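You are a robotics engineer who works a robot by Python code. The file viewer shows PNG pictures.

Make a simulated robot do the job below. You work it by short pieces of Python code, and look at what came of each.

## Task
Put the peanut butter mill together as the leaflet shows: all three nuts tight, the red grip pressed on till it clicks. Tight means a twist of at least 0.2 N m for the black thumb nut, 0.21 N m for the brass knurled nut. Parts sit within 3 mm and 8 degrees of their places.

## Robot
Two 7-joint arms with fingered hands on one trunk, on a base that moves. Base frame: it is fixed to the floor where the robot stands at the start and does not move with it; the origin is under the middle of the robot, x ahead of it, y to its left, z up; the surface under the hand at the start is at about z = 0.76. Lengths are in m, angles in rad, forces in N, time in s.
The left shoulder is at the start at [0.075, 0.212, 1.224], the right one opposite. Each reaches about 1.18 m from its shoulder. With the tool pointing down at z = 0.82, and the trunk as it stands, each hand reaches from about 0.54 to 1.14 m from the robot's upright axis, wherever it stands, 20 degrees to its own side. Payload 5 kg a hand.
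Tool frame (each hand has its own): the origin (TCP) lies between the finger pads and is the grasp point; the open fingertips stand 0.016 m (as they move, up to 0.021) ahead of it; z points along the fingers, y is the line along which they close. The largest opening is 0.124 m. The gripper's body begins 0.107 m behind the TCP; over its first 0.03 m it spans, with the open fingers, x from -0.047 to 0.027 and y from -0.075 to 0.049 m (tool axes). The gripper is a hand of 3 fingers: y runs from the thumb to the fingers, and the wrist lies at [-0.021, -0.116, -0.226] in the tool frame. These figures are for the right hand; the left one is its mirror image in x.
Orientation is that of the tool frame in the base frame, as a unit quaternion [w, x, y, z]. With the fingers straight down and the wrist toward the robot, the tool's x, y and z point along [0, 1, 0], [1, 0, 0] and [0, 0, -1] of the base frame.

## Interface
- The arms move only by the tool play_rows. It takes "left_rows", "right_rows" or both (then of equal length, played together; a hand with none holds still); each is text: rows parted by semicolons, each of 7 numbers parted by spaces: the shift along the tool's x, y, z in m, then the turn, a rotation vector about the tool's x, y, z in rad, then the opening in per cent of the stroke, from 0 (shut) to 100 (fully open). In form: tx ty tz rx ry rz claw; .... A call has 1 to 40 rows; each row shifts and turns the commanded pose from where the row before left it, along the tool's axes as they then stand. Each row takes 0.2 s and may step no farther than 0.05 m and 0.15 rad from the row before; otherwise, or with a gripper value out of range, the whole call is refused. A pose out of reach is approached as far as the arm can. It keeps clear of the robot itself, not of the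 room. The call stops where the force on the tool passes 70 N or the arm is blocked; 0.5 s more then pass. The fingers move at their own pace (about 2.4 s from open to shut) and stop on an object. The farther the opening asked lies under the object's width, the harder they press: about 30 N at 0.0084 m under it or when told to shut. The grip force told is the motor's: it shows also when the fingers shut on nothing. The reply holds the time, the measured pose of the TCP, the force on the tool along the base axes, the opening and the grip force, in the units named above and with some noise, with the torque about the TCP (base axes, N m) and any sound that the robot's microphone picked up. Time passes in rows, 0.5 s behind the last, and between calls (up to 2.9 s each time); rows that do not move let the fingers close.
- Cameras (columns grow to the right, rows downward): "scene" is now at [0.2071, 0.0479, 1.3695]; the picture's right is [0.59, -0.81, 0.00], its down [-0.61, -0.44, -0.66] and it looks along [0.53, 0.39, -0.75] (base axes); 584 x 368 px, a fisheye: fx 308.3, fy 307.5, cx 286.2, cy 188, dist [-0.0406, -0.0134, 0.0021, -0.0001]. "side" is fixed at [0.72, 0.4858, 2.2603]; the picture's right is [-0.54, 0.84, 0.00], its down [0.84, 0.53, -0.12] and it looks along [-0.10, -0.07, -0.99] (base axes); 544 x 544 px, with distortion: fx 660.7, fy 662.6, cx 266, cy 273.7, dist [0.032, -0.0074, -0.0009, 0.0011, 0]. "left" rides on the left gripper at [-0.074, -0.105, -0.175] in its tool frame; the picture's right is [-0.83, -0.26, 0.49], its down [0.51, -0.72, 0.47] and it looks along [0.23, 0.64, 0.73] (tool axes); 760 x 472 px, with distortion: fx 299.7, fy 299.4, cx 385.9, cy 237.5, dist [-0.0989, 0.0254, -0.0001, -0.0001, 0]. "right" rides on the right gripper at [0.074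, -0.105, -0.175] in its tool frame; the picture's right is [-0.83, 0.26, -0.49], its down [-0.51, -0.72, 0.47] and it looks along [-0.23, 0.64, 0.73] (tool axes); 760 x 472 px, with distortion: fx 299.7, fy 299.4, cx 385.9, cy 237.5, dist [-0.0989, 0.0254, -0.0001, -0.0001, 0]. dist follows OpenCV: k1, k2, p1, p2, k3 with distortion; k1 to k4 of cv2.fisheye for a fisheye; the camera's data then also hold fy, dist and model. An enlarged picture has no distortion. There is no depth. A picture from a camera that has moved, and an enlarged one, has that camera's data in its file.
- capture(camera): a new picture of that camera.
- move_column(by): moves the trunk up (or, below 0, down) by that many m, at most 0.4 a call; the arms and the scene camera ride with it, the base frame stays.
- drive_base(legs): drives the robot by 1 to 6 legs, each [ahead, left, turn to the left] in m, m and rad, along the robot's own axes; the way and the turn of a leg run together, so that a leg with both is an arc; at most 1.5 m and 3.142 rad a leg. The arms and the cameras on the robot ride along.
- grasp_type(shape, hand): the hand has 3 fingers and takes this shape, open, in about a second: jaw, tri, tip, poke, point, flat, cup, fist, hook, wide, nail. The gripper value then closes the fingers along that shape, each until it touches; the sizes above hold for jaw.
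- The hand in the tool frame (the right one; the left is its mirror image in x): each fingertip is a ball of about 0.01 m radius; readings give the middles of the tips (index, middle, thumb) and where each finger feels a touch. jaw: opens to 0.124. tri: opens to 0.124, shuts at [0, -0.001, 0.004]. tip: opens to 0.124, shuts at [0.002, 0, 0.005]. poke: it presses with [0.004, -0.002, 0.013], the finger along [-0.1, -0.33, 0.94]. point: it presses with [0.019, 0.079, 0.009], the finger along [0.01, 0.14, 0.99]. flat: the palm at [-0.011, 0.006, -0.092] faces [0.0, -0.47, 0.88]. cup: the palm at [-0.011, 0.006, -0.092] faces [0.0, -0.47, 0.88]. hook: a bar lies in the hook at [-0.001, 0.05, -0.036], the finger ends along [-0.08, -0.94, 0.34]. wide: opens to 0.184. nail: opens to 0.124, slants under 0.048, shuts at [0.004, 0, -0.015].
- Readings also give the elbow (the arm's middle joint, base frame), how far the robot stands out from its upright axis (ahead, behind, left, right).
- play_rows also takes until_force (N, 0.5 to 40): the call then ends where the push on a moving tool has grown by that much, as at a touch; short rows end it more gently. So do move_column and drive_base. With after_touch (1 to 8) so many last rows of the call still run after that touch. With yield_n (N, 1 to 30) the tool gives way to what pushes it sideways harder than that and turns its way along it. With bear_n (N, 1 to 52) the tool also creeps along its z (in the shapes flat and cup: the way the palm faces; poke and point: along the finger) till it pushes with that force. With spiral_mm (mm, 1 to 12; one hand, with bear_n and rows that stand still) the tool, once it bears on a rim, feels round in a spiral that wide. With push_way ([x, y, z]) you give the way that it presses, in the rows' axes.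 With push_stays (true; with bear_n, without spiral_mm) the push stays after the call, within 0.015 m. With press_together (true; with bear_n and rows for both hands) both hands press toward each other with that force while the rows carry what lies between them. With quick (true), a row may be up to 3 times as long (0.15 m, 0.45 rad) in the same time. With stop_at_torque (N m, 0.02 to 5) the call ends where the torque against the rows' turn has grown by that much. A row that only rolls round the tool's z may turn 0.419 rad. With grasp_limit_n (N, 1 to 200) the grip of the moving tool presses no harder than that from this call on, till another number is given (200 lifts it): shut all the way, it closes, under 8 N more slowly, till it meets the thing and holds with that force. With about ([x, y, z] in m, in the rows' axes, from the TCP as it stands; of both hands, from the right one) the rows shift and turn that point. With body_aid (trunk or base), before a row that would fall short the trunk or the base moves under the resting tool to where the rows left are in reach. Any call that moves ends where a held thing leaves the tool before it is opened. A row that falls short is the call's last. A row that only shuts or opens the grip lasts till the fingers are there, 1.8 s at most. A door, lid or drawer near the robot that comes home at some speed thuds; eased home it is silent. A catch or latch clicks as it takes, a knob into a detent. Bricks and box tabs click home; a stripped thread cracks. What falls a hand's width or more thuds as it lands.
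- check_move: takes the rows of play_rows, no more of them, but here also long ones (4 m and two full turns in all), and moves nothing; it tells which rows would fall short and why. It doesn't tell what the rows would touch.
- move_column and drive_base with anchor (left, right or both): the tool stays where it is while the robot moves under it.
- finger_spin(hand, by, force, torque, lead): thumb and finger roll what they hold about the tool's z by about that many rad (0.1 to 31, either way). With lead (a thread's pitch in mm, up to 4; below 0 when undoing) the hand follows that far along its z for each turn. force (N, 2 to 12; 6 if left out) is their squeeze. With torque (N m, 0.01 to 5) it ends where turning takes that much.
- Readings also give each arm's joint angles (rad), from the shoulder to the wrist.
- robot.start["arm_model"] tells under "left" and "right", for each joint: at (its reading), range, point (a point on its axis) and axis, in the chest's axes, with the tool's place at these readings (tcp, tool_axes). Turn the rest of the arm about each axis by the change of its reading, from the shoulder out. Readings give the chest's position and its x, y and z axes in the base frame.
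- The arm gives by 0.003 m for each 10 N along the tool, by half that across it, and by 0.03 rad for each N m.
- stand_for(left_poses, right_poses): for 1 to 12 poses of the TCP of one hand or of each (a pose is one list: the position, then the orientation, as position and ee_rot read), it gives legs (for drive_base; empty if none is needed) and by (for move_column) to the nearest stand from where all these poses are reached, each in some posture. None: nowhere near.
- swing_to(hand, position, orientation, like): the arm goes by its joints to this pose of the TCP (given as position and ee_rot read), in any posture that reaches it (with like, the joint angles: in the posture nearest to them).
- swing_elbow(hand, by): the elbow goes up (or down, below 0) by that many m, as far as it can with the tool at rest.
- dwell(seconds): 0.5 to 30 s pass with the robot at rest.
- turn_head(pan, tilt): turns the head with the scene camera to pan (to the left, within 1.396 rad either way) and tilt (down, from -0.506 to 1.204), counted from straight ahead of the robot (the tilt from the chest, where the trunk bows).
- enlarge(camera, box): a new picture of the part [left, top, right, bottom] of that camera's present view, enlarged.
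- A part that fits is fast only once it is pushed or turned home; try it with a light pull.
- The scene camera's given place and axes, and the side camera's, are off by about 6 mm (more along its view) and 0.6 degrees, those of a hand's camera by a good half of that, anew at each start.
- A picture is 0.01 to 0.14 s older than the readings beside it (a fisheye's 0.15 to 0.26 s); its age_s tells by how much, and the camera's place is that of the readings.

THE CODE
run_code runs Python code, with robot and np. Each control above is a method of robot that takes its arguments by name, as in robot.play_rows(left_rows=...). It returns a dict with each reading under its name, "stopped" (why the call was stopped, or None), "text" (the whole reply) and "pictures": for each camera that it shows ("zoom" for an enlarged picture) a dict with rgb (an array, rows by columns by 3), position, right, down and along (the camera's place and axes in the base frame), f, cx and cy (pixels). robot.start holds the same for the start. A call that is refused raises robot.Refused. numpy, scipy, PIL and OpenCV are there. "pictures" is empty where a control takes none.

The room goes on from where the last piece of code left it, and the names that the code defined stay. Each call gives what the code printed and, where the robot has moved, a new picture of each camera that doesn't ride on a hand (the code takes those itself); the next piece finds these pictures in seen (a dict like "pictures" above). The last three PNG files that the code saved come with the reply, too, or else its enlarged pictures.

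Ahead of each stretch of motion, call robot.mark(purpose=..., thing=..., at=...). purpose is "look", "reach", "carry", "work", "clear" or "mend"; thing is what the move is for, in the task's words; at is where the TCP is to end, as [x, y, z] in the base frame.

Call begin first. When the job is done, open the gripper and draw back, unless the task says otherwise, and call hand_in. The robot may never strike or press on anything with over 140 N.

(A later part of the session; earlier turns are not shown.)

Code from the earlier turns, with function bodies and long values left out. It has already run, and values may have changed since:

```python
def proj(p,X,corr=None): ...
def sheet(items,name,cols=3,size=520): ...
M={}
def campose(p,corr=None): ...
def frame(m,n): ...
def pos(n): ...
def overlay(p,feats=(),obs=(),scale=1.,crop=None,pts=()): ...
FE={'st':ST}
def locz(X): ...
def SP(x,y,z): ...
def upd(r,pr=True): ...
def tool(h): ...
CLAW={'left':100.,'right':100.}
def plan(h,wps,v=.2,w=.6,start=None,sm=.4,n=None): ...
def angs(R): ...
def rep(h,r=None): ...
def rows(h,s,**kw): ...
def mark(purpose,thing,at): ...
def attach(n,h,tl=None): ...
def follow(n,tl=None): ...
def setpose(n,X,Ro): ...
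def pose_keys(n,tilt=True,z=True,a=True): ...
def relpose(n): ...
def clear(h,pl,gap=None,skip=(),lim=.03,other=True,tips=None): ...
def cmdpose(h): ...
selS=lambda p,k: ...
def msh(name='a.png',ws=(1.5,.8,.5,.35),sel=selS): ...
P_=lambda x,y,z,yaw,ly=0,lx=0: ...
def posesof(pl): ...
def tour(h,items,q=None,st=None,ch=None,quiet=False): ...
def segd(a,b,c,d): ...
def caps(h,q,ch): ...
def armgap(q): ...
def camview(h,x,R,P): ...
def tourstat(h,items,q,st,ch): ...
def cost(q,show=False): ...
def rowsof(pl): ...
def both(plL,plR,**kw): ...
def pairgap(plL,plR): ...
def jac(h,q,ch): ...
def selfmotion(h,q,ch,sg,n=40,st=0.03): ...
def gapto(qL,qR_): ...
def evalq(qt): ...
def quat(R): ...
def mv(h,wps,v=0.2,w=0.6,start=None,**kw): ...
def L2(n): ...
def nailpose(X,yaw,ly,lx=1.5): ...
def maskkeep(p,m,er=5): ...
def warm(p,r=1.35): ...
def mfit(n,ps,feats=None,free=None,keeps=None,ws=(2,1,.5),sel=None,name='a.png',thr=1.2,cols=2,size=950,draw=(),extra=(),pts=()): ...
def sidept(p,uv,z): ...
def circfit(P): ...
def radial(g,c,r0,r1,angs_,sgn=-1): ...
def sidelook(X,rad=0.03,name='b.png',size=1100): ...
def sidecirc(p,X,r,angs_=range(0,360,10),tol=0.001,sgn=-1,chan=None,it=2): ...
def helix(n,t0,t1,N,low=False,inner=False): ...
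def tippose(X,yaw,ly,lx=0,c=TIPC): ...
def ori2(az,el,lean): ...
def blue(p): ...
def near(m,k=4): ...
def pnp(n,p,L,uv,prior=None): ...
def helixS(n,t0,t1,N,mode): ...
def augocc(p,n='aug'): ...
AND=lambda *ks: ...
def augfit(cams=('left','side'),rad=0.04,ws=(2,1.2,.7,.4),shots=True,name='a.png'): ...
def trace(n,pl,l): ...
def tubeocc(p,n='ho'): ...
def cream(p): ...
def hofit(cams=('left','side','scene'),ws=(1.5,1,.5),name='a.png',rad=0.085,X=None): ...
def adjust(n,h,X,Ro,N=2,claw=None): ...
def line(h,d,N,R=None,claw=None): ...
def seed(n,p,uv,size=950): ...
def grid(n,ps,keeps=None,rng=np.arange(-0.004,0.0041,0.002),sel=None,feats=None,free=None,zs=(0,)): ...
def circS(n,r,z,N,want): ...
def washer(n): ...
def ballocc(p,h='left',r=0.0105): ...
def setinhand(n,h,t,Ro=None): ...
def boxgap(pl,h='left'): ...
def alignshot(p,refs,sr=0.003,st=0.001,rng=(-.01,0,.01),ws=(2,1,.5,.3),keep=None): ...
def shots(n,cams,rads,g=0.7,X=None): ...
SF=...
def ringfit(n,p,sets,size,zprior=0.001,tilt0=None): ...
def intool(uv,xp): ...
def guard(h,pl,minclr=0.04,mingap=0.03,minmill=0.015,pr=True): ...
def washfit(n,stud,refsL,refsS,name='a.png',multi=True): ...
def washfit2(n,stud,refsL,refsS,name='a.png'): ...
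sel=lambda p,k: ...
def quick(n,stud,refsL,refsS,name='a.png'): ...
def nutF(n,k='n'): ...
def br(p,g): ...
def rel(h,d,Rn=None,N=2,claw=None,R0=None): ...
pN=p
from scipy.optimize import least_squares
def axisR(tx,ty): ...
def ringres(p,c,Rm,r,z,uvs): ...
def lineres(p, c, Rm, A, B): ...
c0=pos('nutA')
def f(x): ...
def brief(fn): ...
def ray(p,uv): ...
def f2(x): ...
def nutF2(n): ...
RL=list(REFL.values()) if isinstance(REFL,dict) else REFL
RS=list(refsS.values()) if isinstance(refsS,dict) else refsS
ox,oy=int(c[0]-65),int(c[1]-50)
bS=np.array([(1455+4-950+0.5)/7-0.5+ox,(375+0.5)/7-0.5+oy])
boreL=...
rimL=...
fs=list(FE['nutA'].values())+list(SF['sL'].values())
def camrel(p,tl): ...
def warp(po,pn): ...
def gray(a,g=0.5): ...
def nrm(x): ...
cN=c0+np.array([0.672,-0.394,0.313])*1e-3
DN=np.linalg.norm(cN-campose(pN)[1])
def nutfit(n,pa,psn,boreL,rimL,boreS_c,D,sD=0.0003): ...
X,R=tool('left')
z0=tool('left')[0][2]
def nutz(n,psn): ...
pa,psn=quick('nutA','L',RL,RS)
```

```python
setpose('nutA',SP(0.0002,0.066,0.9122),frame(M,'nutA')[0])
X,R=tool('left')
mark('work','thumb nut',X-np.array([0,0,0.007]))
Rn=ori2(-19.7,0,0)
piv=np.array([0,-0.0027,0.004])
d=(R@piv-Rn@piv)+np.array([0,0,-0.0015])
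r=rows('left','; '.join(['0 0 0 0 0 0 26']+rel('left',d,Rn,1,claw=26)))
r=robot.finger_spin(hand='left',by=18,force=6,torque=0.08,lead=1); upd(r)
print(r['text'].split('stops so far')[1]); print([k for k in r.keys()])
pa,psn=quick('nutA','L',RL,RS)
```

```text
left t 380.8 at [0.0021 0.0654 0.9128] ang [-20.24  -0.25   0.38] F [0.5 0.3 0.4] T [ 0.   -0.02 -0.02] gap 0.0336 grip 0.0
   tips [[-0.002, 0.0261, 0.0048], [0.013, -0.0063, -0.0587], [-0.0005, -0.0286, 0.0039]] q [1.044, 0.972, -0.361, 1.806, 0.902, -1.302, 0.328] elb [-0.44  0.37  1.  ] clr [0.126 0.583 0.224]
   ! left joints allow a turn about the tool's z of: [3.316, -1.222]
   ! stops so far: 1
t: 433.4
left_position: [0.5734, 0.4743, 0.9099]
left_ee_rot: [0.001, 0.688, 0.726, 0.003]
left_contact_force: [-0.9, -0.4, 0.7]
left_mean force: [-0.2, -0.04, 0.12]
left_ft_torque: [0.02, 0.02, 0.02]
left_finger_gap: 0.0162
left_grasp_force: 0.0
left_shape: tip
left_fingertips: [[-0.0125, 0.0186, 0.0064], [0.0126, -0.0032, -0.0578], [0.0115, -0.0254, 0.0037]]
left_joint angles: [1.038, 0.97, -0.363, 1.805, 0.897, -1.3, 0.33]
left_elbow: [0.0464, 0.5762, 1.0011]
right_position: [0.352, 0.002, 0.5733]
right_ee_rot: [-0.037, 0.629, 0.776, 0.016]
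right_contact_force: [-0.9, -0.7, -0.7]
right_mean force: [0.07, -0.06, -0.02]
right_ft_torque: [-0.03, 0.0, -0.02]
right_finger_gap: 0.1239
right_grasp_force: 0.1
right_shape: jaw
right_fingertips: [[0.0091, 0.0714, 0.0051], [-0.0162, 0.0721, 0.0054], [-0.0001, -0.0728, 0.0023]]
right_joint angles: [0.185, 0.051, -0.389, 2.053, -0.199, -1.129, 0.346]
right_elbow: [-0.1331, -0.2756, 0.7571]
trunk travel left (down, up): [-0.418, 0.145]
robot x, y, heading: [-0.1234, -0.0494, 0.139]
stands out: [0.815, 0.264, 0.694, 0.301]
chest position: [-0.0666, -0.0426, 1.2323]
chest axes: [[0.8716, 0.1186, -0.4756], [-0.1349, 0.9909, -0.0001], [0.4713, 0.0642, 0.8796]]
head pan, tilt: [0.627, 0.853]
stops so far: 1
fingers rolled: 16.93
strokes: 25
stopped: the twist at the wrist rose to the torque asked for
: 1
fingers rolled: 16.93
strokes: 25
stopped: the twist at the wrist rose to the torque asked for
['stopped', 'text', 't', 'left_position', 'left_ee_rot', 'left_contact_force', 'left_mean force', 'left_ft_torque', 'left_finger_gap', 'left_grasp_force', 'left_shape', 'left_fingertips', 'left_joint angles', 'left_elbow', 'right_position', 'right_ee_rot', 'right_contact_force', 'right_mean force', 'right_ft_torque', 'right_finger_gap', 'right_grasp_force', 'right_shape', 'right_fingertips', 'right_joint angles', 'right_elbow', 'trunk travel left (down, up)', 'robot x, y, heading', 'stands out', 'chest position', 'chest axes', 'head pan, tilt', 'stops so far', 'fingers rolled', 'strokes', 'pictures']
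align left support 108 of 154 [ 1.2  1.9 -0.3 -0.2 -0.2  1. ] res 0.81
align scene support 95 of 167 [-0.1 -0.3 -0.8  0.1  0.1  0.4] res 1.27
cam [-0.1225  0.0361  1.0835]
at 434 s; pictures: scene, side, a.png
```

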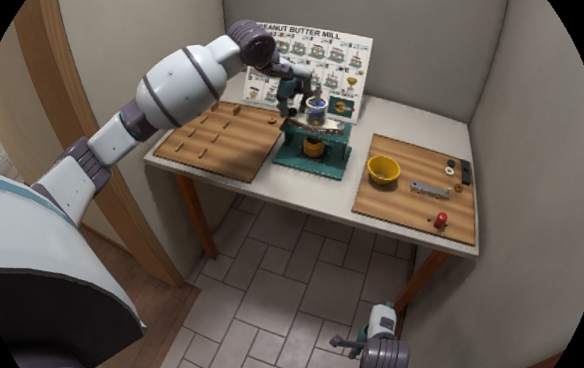

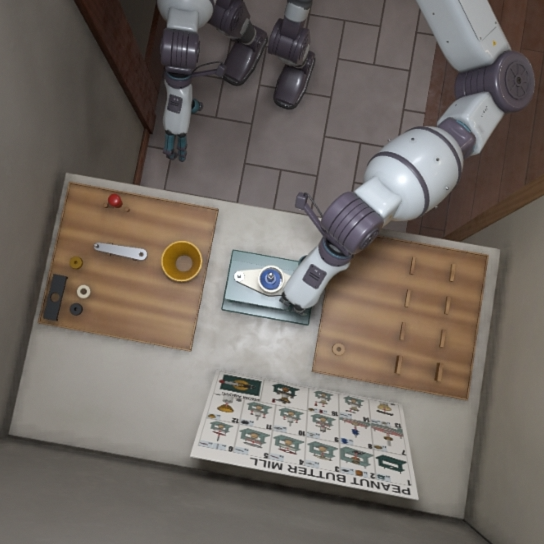

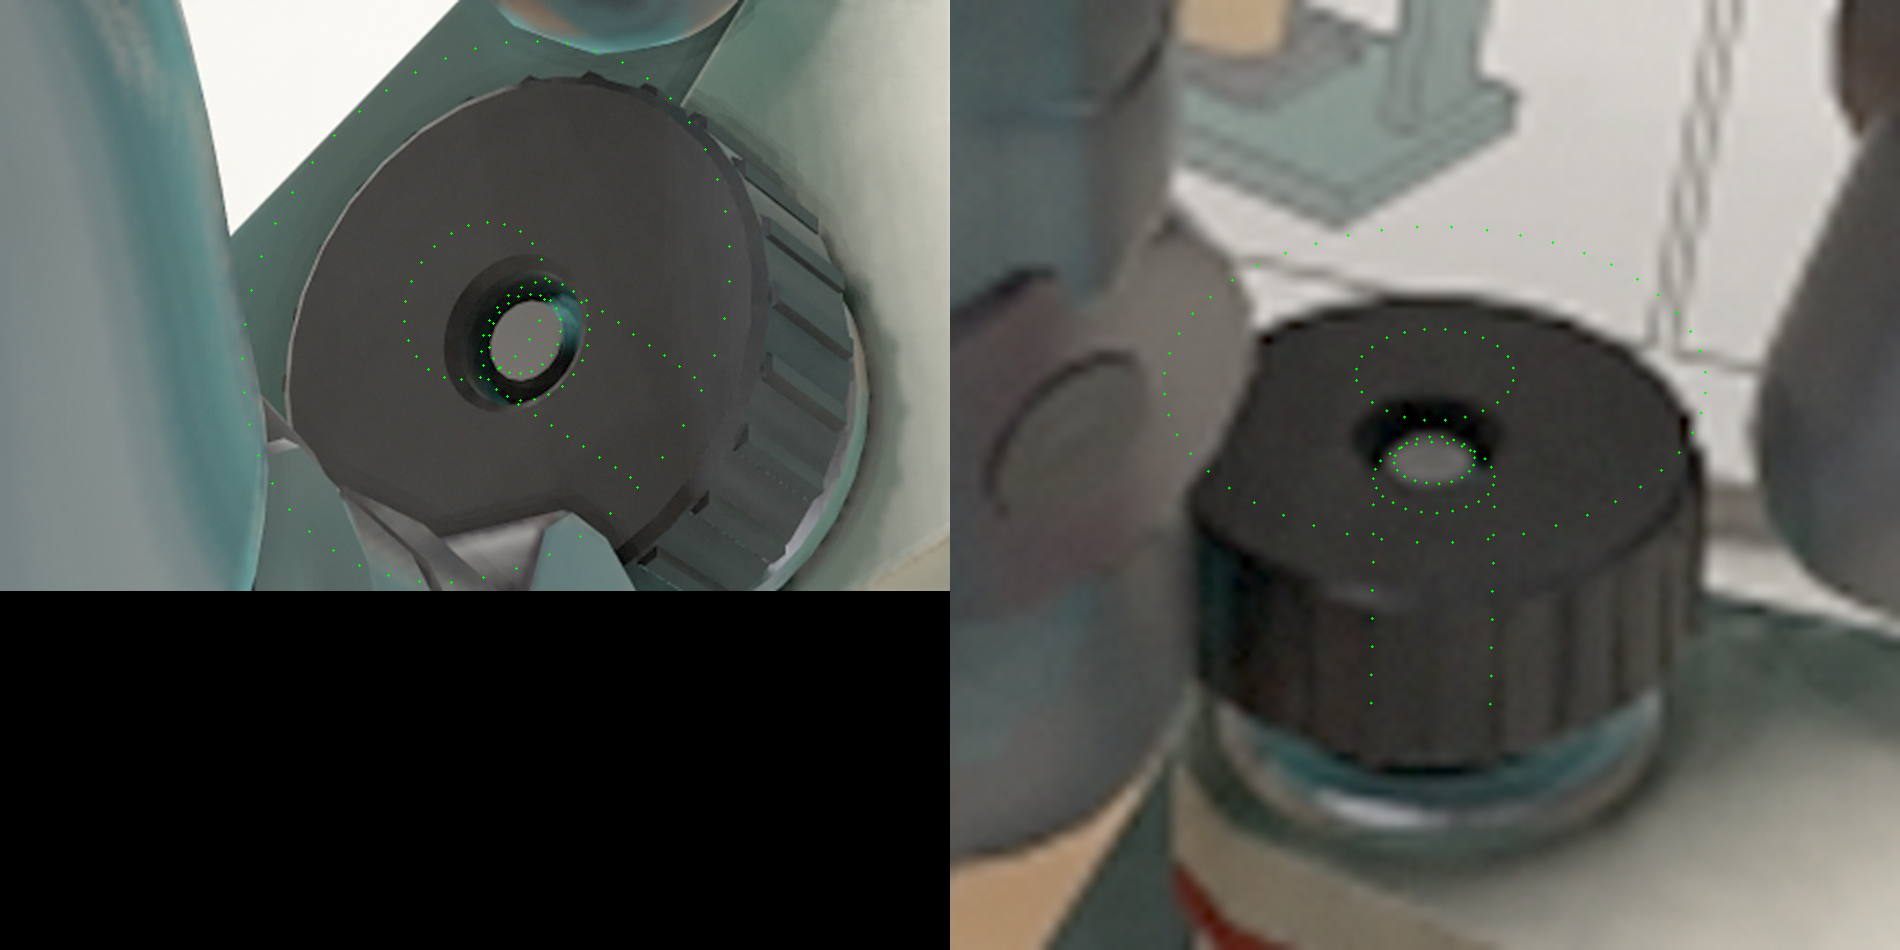

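```python
def intool(p,P,h='left'):
    R1_,C1=campose(p); q=dict(p); q['shot']='none_%d'%np.random.randint(1e9)
    R0_,C0=campose(q); X,R=tool(h)
    return R.T@(C0+R0_@R1_.T@(P-C1)-X)
setpose('nutA',SP(0.0002,0.066,0.9082),np.eye(3))
res=mfit('nutA',[pa],free=pose_keys('nutA',tilt=False,z=False,a=False),sel=lambda p,k:k in('ro',),ws=(1.5,0.7,0.4),cols=1,size=1000)
print('in tool',intool(pa,pos('nutA')), intool(pa,SP(0.0002,0.066,0.9082)))
X,R=tool('left'); print(locz(X),angs(R))
for yw in (35,30,20,0,-20,-35,-40):
    Rn=ori2(yw,0,0); Xn=SP(0.0002,0.066,0.9089)-Rn@np.array([0,-0.0027,0])
    p_=plan('left',[(Xn,Rn)],start=cmdpose('left')); print(yw,end=' '); clear('left',p_,gap=0.034); print('   ',boxgap(p_))
```

```text
res 1.55 n 26
nutA at [-0.0002  0.0661  0.9082] yaw -23.04 top leans (x,y) deg [0. 0.]
in tool [-0.0001 -0.0033  0.0007] [-0.     -0.0029  0.0007]
[0.0021 0.0655 0.9095] [-19.9836  -0.2438   0.2645]
35 clear: deck 24.3 mm (row 10), legL 24.5 mm (row 10), studL 11.3 mm (row 1), shaft 19.3 mm (row 10), stack 0.2 mm (row 10), burr 18.5 mm (row 1), aug 17.0 mm (row 1), tube 10.0 mm (row 10)
    [np.float64(22.6), np.float64(15.9)]
30 clear: deck 24.3 mm (row 10), legL 24.8 mm (row 10), studL 11.3 mm (row 1), shaft 21.0 mm (row 1), stack 0.3 mm (row 10), burr 18.3 mm (row 1), aug 16.8 mm (row 1), tube 10.3 mm (row 1)
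    [np.float64(25.6), np.float64(19.1)]
20 clear: deck 24.3 mm (row 8), legL 26.2 mm (row 8), studL 11.3 mm (row 1), shaft 21.1 mm (row 1), stack 0.3 mm (row 8), burr 18.4 mm (row 1), aug 16.9 mm (row 1), tube 10.4 mm (row 1)
    [np.float64(30.4), np.float64(23.7)]
0 clear: deck 24.3 mm (row 5), studL 11.3 mm (row 1), shaft 21.2 mm (row 1), stack 0.0 mm (row 5), burr 18.5 mm (row 1), aug 17.0 mm (row 1), tube 10.5 mm (row 1)
    [np.float64(30.4), np.float64(23.7)]
-20 clear: deck 24.3 mm (row 2), studL 11.7 mm (row 1), shaft 20.8 mm (row 1), stack 0.0 mm (row 2), burr 17.6 mm (row 1), aug 16.0 mm (row 1), tube 9.5 mm (row 1)
    [np.float64(30.2), np.float64(23.5)]
-35 clear: deck 24.3 mm (row 5), legL 29.3 mm (row 5), studL 11.3 mm (row 1), shaft 13.5 mm (row 5), stack 0.0 mm (row 5), burr 10.3 mm (row 5), aug 5.4 mm (row 5), tube -1.1 mm (row 5)
    [np.float64(22.8), np.float64(16.2)]
-40 clear: deck 24.3 mm (row 5), legL 28.6 mm (row 5), studL 11.3 mm (row 1), shaft 10.9 mm (row 5), stack 0.0 mm (row 5), burr 8.2 mm (row 5), aug 1.2 mm (row 5), tube -5.4 mm (row 5)
    [np.float64(19.4), np.float64(12.7)]
at 434 s; pictures: scene, side, a.png
```

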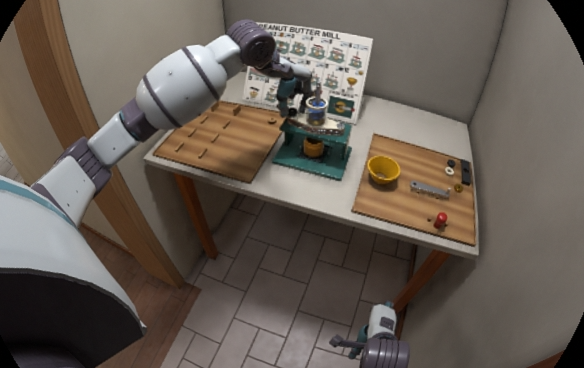

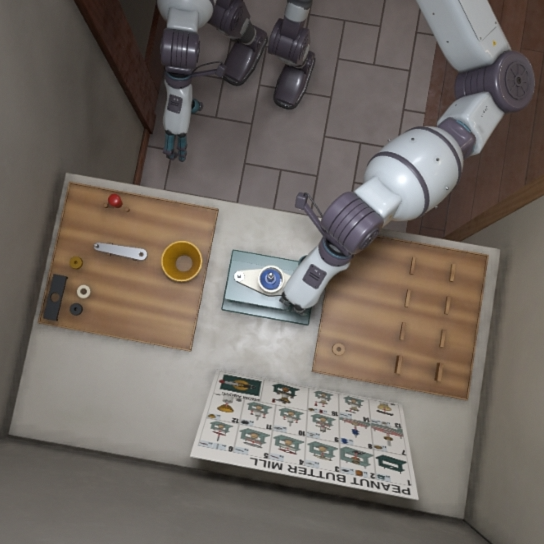

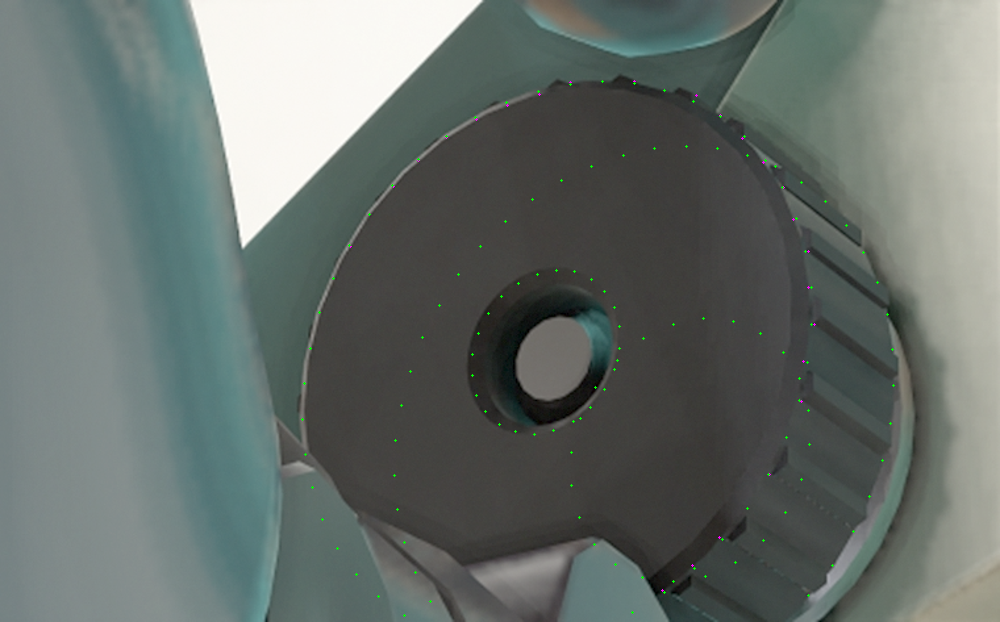

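```python
AX=[0,-0.0028,0]
def roll(deg,N,claw):
    return ['0 0 0 0 0 %.5f %g'%(np.radians(deg)/N,claw)]*N
rw=['0 0 0 0 0 0 28']+roll(-44,4,28)
r=rows('left','; '.join(rw),about=AX,grasp_limit_n=25)
r=rows('left','0 0 0 0 0 0 0; 0 0 0 0 0 0 0; 0 0 0 0 0 0 0')
print(r['left_ft_torque'],r.get('left_mean force'))
```

```text
left t 435.3 at [0.0026 0.0677 0.9107] ang [23.86  0.37  0.51] F [-0.2 -0.5  0.5] T [ 0.03 -0.    0.  ] gap 0.0361 grip 0.1
   tips [[-0.0012, 0.0276, 0.0052], [0.0135, -0.0045, -0.0567], [0.0005, -0.0281, 0.002]] q [1.087, 0.829, -0.403, 1.862, 0.426, -1.714, 1.044] elb [-0.42  0.31  0.97] clr [0.161 0.499 0.198]
   ! left joints allow a turn about the tool's z of: [4.014, -0.524]
   ! stops so far: 1
left t 437.4 at [0.0026 0.0673 0.9098] ang [23.95 -0.03  0.4 ] F [ 0.7 -0.5  0. ] T [0.02 0.01 0.04] gap 0.0205 grip 20.0
   tips [[-0.0031, 0.0172, 0.0046], [0.0126, -0.0041, -0.0674], [-0.0004, -0.0238, 0.0027]] q [1.093, 0.827, -0.408, 1.861, 0.422, -1.721, 1.042] elb [-0.42  0.31  0.96] clr [0.162 0.497 0.199]
   ! left_mean force: [0.27, -0.26, 0.17]
   ! left_touch: [[-0.0013, 0.0103, 0.0055], -, [0.0004, -0.0159, 0.0041]]
   ! right_mean force: [-0.03, 0.02, 0.18]
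   ! left joints allow a turn about the tool's z of: [4.014, -0.524]
   ! stops so far: 1
[0.01, 0.02, 0.04] [0.27, -0.26, 0.17]
at 437 s; pictures: scene, side
```

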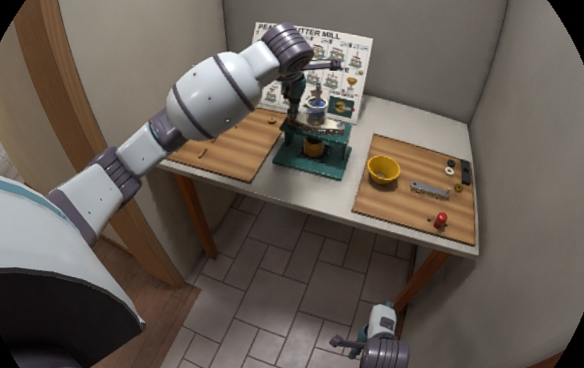

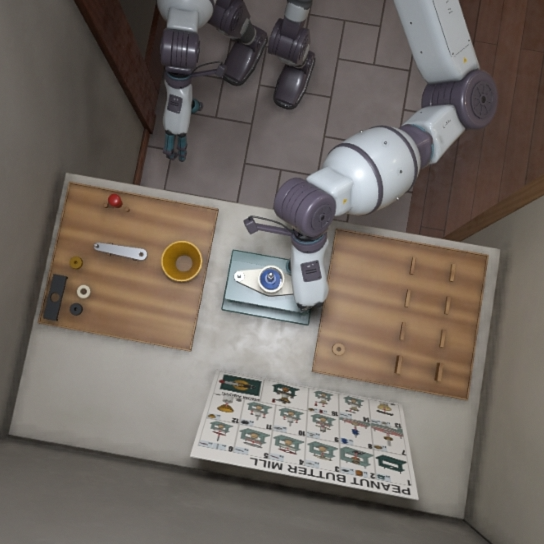

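```python
pbefore=shots('nutA',('left',),(0.018,))[0]
r=rows('left','; '.join(roll(46,18,0)),about=AX,stop_at_torque=0.3)
print(r['left_ft_torque'],r['stopped'])
pafter=shots('nutA',('left',),(0.018,))[0]
sheet([overlay(pbefore,[],[],1.25),overlay(pafter,[],[],1.25)],'a.png',2,950)
```

```text
left t 442.2 at [0.0017 0.0651 0.9099] ang [-21.85  -0.39   0.24] F [-2.4 -3.2  0.3] T [-0.02 -0.01  0.15] gap 0.0192 grip 25.0
   tips [[-0.0054, 0.0156, 0.0049], [0.0127, -0.0035, -0.0704], [-0.003, -0.0229, 0.0036]] q [1.04, 0.972, -0.365, 1.801, 0.916, -1.293, 0.295] elb [-0.45  0.37  1.  ] clr [0.127 0.583 0.222]
   ! left_touch: [[-0.0029, 0.0086, 0.005], -, [-0.0022, -0.0162, 0.0042]]
   ! left joints allow a turn about the tool's z of: [3.316, -2.618]
   ! stops so far: 1
[-0.01, -0.02, 0.15] None
at 442 s; pictures: scene, side, a.png
```

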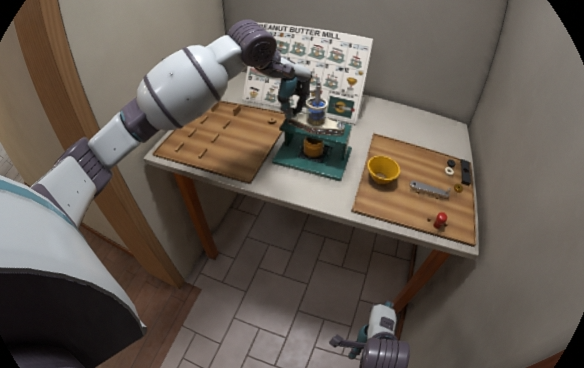

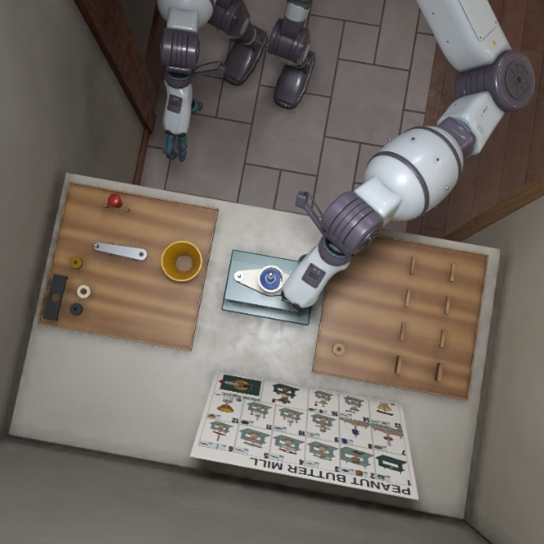

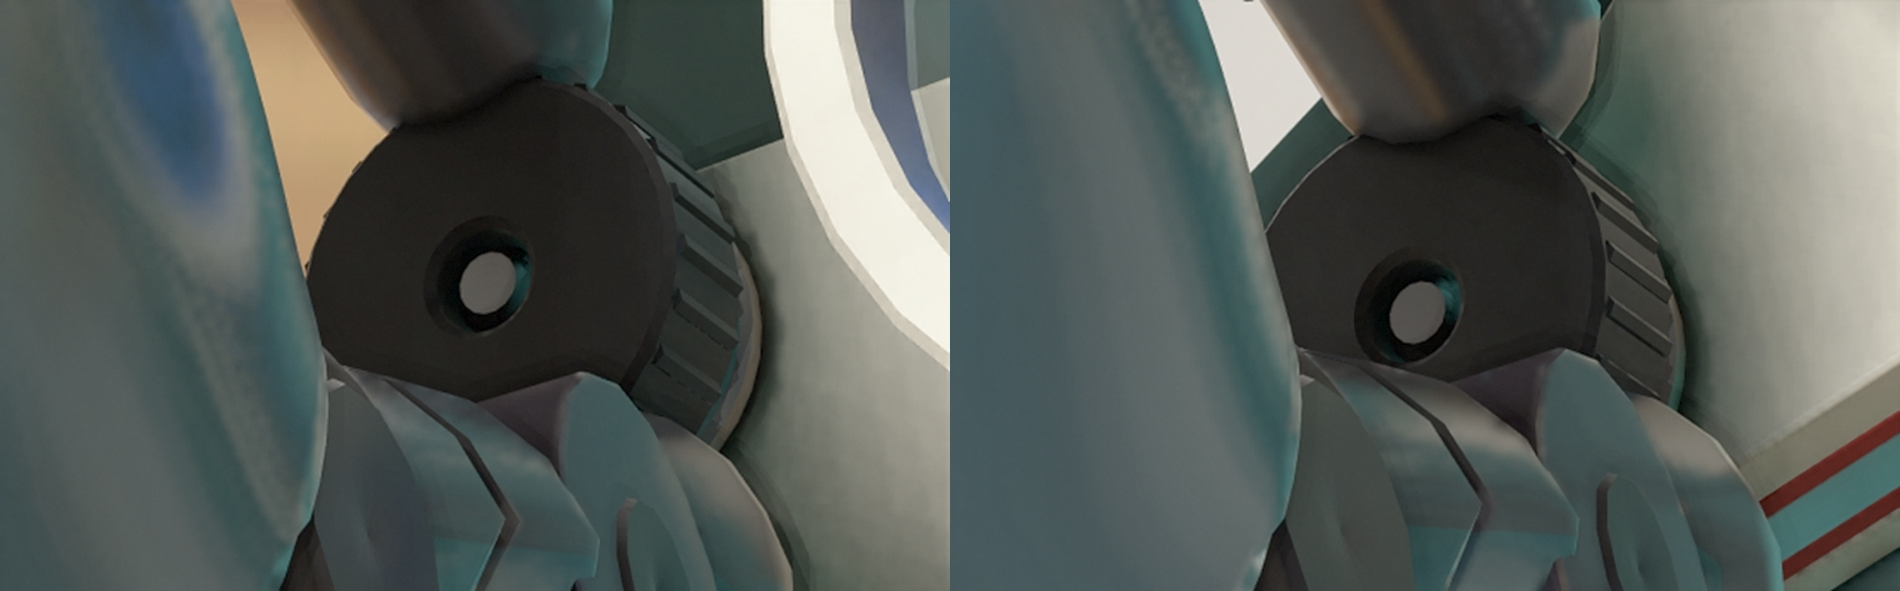

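```python
pS=sidelook(SP(0,-0.02,0.89),0.09,name='b.png',size=900)
print(type(pS))
ps2=shots('ho',('side','scene'),(0.1,),X=SP(0,0,0.88))
fs=list(SF['sR'].values())+[f for k,f in FE['ho'].items()]
sheet([overlay(p,fs,[],1.7) for p in ps2],'a.png',2,950)
```

```text
<class 'dict'>
at 442 s; pictures: b.png, a.png
```

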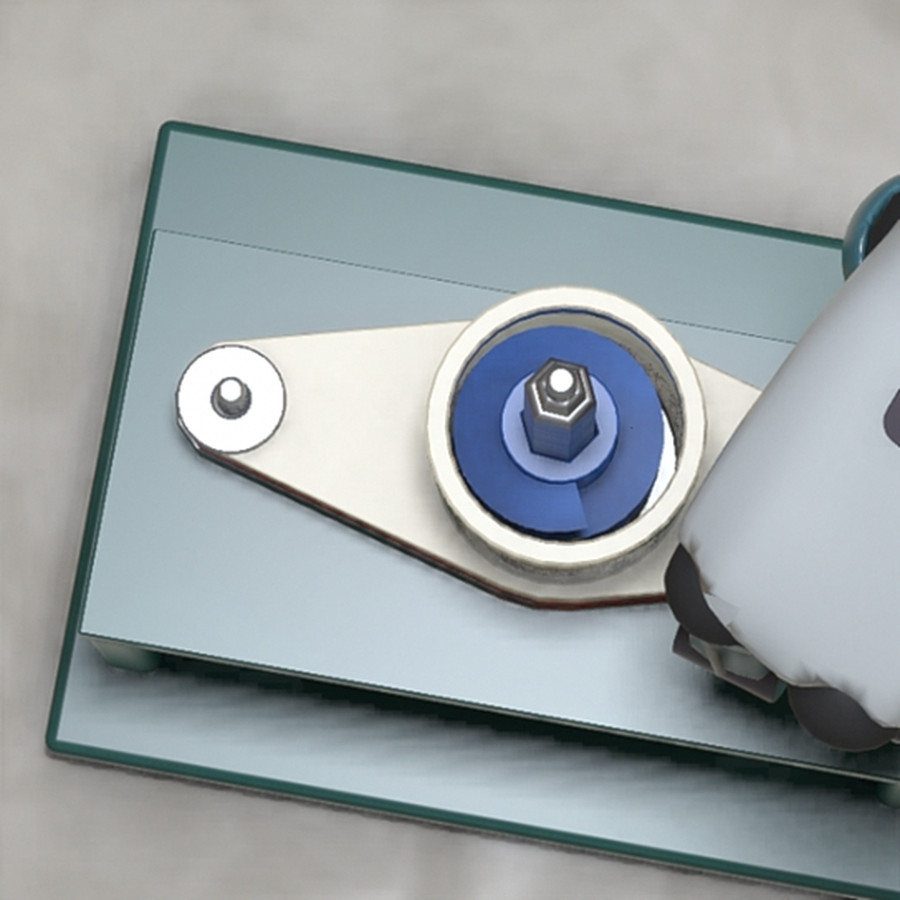

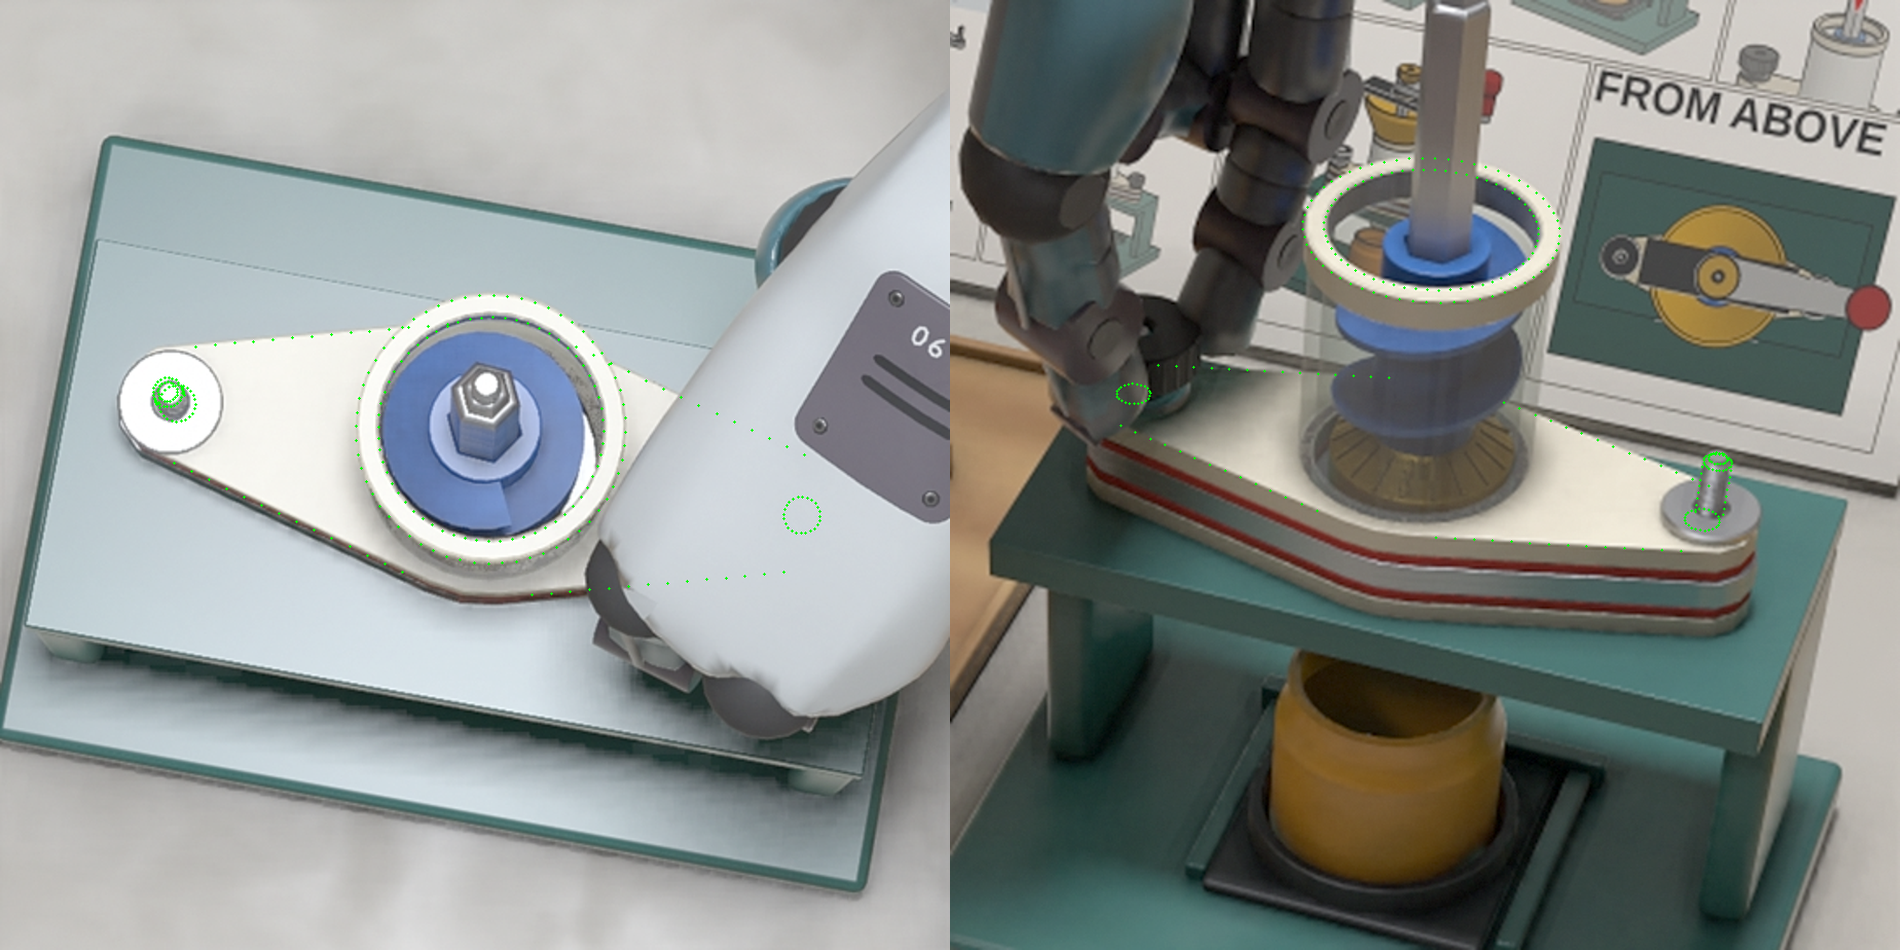

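```python
rw=['0 0 0 0 0 0 28']+roll(-46,4,28)+['0 0 0 0 0 0 0','0 0 0 0 0 0 0']
r=rows('left','; '.join(rw),about=AX)
print(r['left_ft_torque'])
r=rows('left','; '.join(roll(46,14,0)),about=AX,stop_at_torque=0.3)
print(r['left_ft_torque'],r['stopped'])
```

```text
left t 446.1 at [0.0017 0.0665 0.9102] ang [24.04 -0.01  0.37] F [ 0.1 -1.5  0.2] T [-0.01  0.03  0.01] gap 0.0223 grip 13.8
   tips [[-0.0016, 0.0172, 0.005], [0.0131, -0.0046, -0.0655], [-0.0001, -0.0223, 0.0031]] q [1.096, 0.834, -0.419, 1.861, 0.429, -1.717, 1.052] elb [-0.42  0.31  0.97] clr [0.16  0.497 0.2  ]
   ! left_mean force: [0.03, -0.15, 0.1]
   ! left_touch: [[-0.0006, 0.0103, 0.0046], -, [0.0011, -0.0151, 0.003]]
   ! right_mean force: [-0.02, -0.29, 0.02]
   ! left joints allow a turn about the tool's z of: [4.014, -0.524]
   ! stops so far: 1
[-0.02, 0.02, 0.01]
left t 449.9 at [-0.0013  0.0585  0.91  ] ang [-22.44  -0.04   0.6 ] F [ -6.6 -17.2   0.6] T [-0.08 -0.03  0.07] gap 0.0185 grip 25.2
   tips [[-0.0029, 0.0122, 0.0033], [0.0131, -0.0034, -0.0717], [-0.007, -0.0171, 0.0012]] q [1.033, 0.972, -0.363, 1.808, 0.923, -1.281, 0.295] elb [-0.45  0.37  1.  ] clr [0.129 0.58  0.223]
   ! left_touch: [[0.0011, 0.0068, 0.0032], -, [-0.0001, -0.0126, 0.0014]]
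   ! left joints allow a turn about the tool's z of: [3.316, -2.618]
   ! stops so far: 1
[-0.06, -0.06, 0.07] None
at 450 s; pictures: scene, side
```

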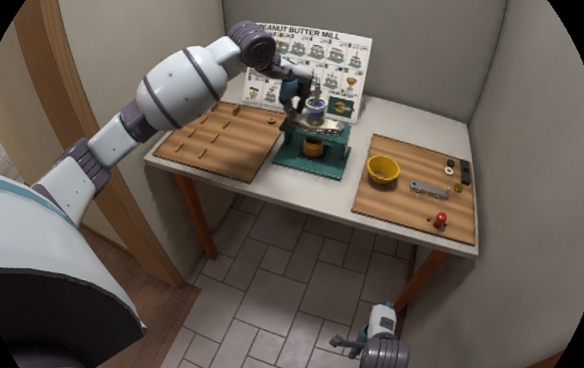

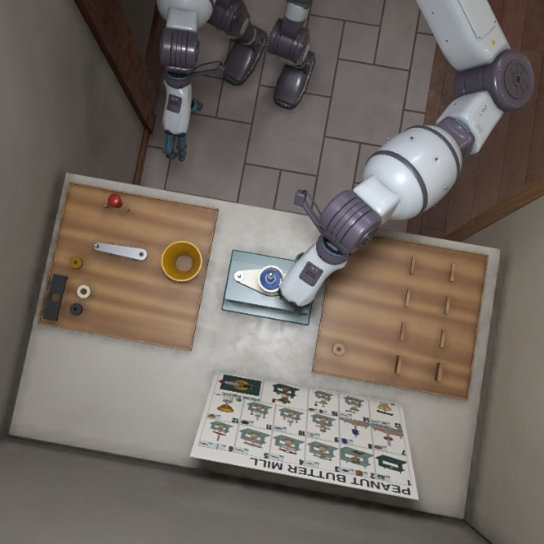

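```python
p1=shots('nutA',('left',),(0.03,))[0]
ps2=shots('ho',('side','scene'),(0.1,),X=SP(0,0,0.88))
p3=shots('nutA',('scene',),(0.04,))[0]
sheet([overlay(p1,[],[],1.25),overlay(p3,[],[],1.6)]+[overlay(p,fs,[],1.7) for p in ps2],'a.png',2,950)
```

```text
at 450 s; pictures: a.png
```

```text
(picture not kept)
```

```python
X,R=tool('left')
mark('mend','thumb nut',SP(0.002,0.066,0.925))
rw=['0 0 0 0 0 0 30']+['0 0 -0.005 0 0 %.4f 40'%np.radians(-46/3)]*3
r=rows('left','; '.join(rw),about=AX)
r=robot.grasp_type(shape='tri',hand='left'); upd(r,False); CLAW['left']=100; rep('left',r)
pnow=shots('nutA',('left',),(0.018,))[0]
sheet([overlay(pbefore,[],[],1.25),overlay(pnow,[],[],1.25)],'a.png',2,950)
```

```text
Traceback (most recent call last):
  File "code280", line 4, in <module>
    r=rows('left','; '.join(rw),about=AX)
Refused: row 2 steps farther than a row can; nothing moved
at 450 s; pictures: scene, side
```

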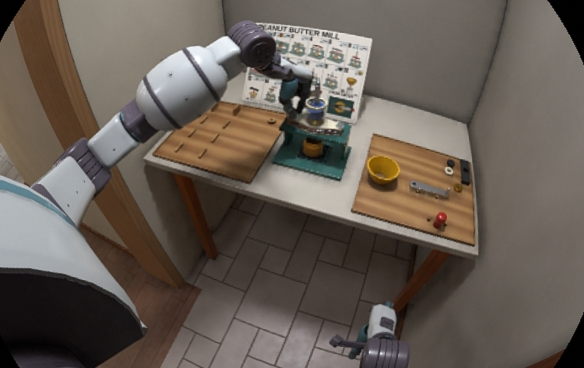

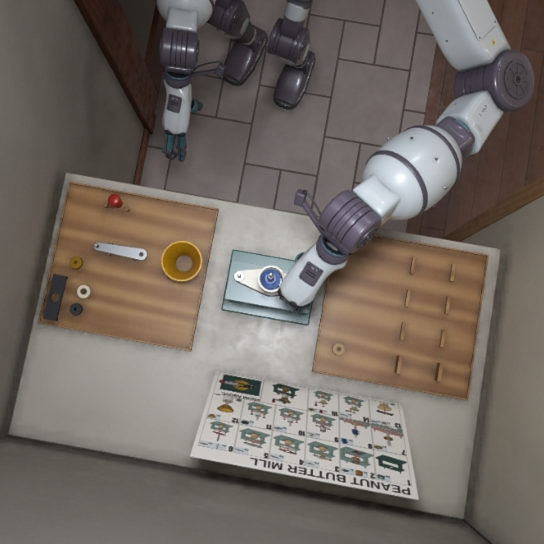

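```python
rw=['0 0 0 0 0 0 30']+['0 0 -0.002 0 0 %.4f 45'%np.radians(-46/6)]*6
r=rows('left','; '.join(rw),about=AX)
r=robot.grasp_type(shape='tri',hand='left'); upd(r,False); CLAW['left']=100; rep('left',r)
pnow=shots('nutA',('left',),(0.018,))[0]
sheet([overlay(pbefore,[],[],1.25),overlay(pnow,[],[],1.25)],'a.png',2,950)
```

```text
left t 452.9 at [0.0019 0.0686 0.9234] ang [23.95  0.08  0.07] F [ 0.2 -0.4 -0.1] T [-0.04  0.01 -0.04] gap 0.0534 grip 0.1
   tips [[0.0002, 0.0371, 0.0049], [0.0126, -0.0045, -0.0569], [-0.0002, -0.0372, 0.0048]] q [1.11, 0.829, -0.405, 1.862, 0.438, -1.74, 1.035] elb [-0.41  0.31  0.97] clr [0.16  0.498 0.205]
   ! left joints allow a turn about the tool's z of: [4.014, -1.745]
   ! stops so far: 1
left t 453.8 at [0.0018 0.0684 0.9231] ang [23.83 -0.09  0.05] F [ 0.7 -0.1  0.2] T [ 0.02  0.01 -0.02] gap 0.1193 grip 0.1
   tips [[-0.0116, 0.0687, 0.0052], [0.012, 0.0649, 0.0047], [0.0001, -0.0728, 0.0015]] q [1.11, 0.829, -0.407, 1.862, 0.438, -1.74, 1.031] elb [-0.41  0.31  0.97] clr [0.16  0.498 0.205]
   ! stops so far: 1
at 454 s; pictures: scene, side, a.png
```

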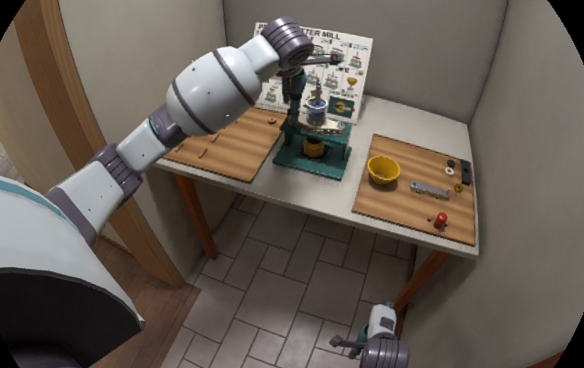

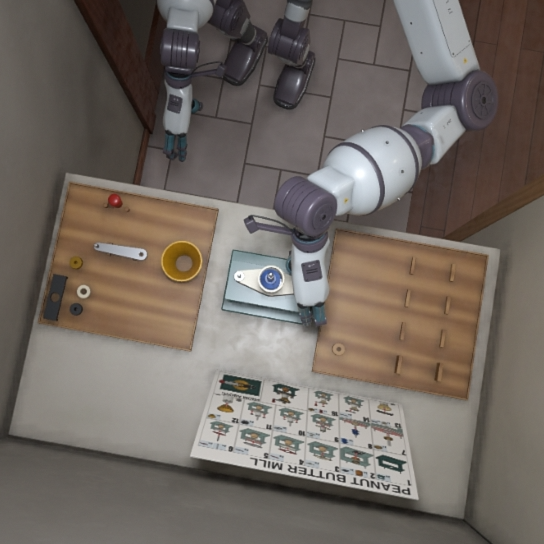

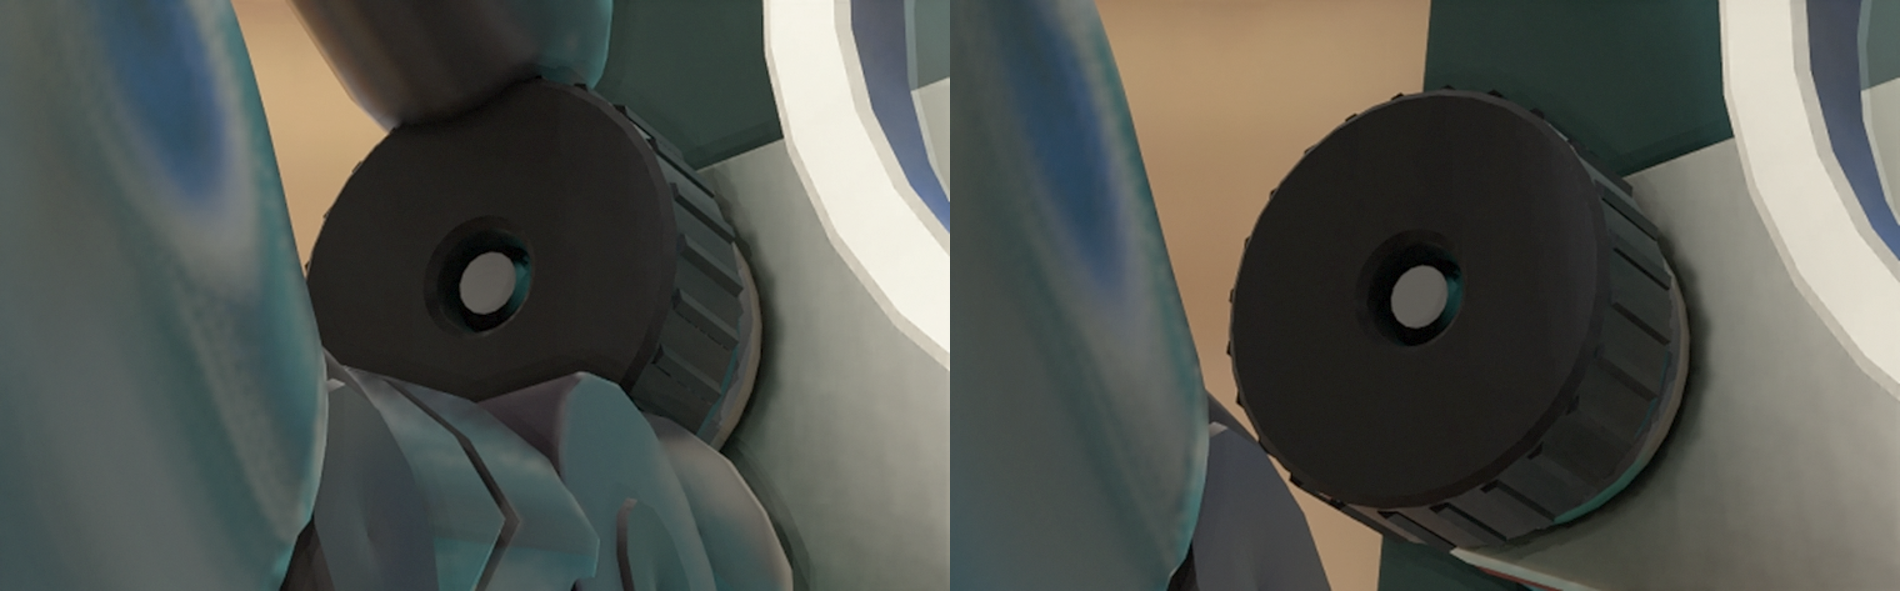

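```python
res=mfit('nutA',[br(pnow,0.8)],free=pose_keys('nutA',tilt=False,z=False,a=False),sel=lambda p,k:k in('ro',),ws=(2.5,1.5,0.7,0.4),cols=1,size=1000)
X,R=tool('left'); lA=R.T@(pos('nutA')-X); print('in tool',lA)
pa,psn=quick('nutA','L',RL,RS,name='b.png')
print('by mill refs',intool(pa,SP(0.0002,0.066,0.9082)))
```

```text
res 1.69 n 47
nutA at [-0.0001  0.067   0.9082] yaw -23.04 top leans (x,y) deg [0. 0.]
in tool [-0.0005 -0.0023  0.0149]
align left support 104 of 160 [-1.4 -0.3 -0.9  0.8 -0.6  0.9] res 0.77
align scene support 106 of 159 [-0.  -0.2 -0.8 -0.   0.1  0.3] res 0.88
cam [-0.067  -0.0394  1.0973]
by mill refs [-0.001  -0.0029  0.014 ]
at 454 s; pictures: a.png, b.png
```

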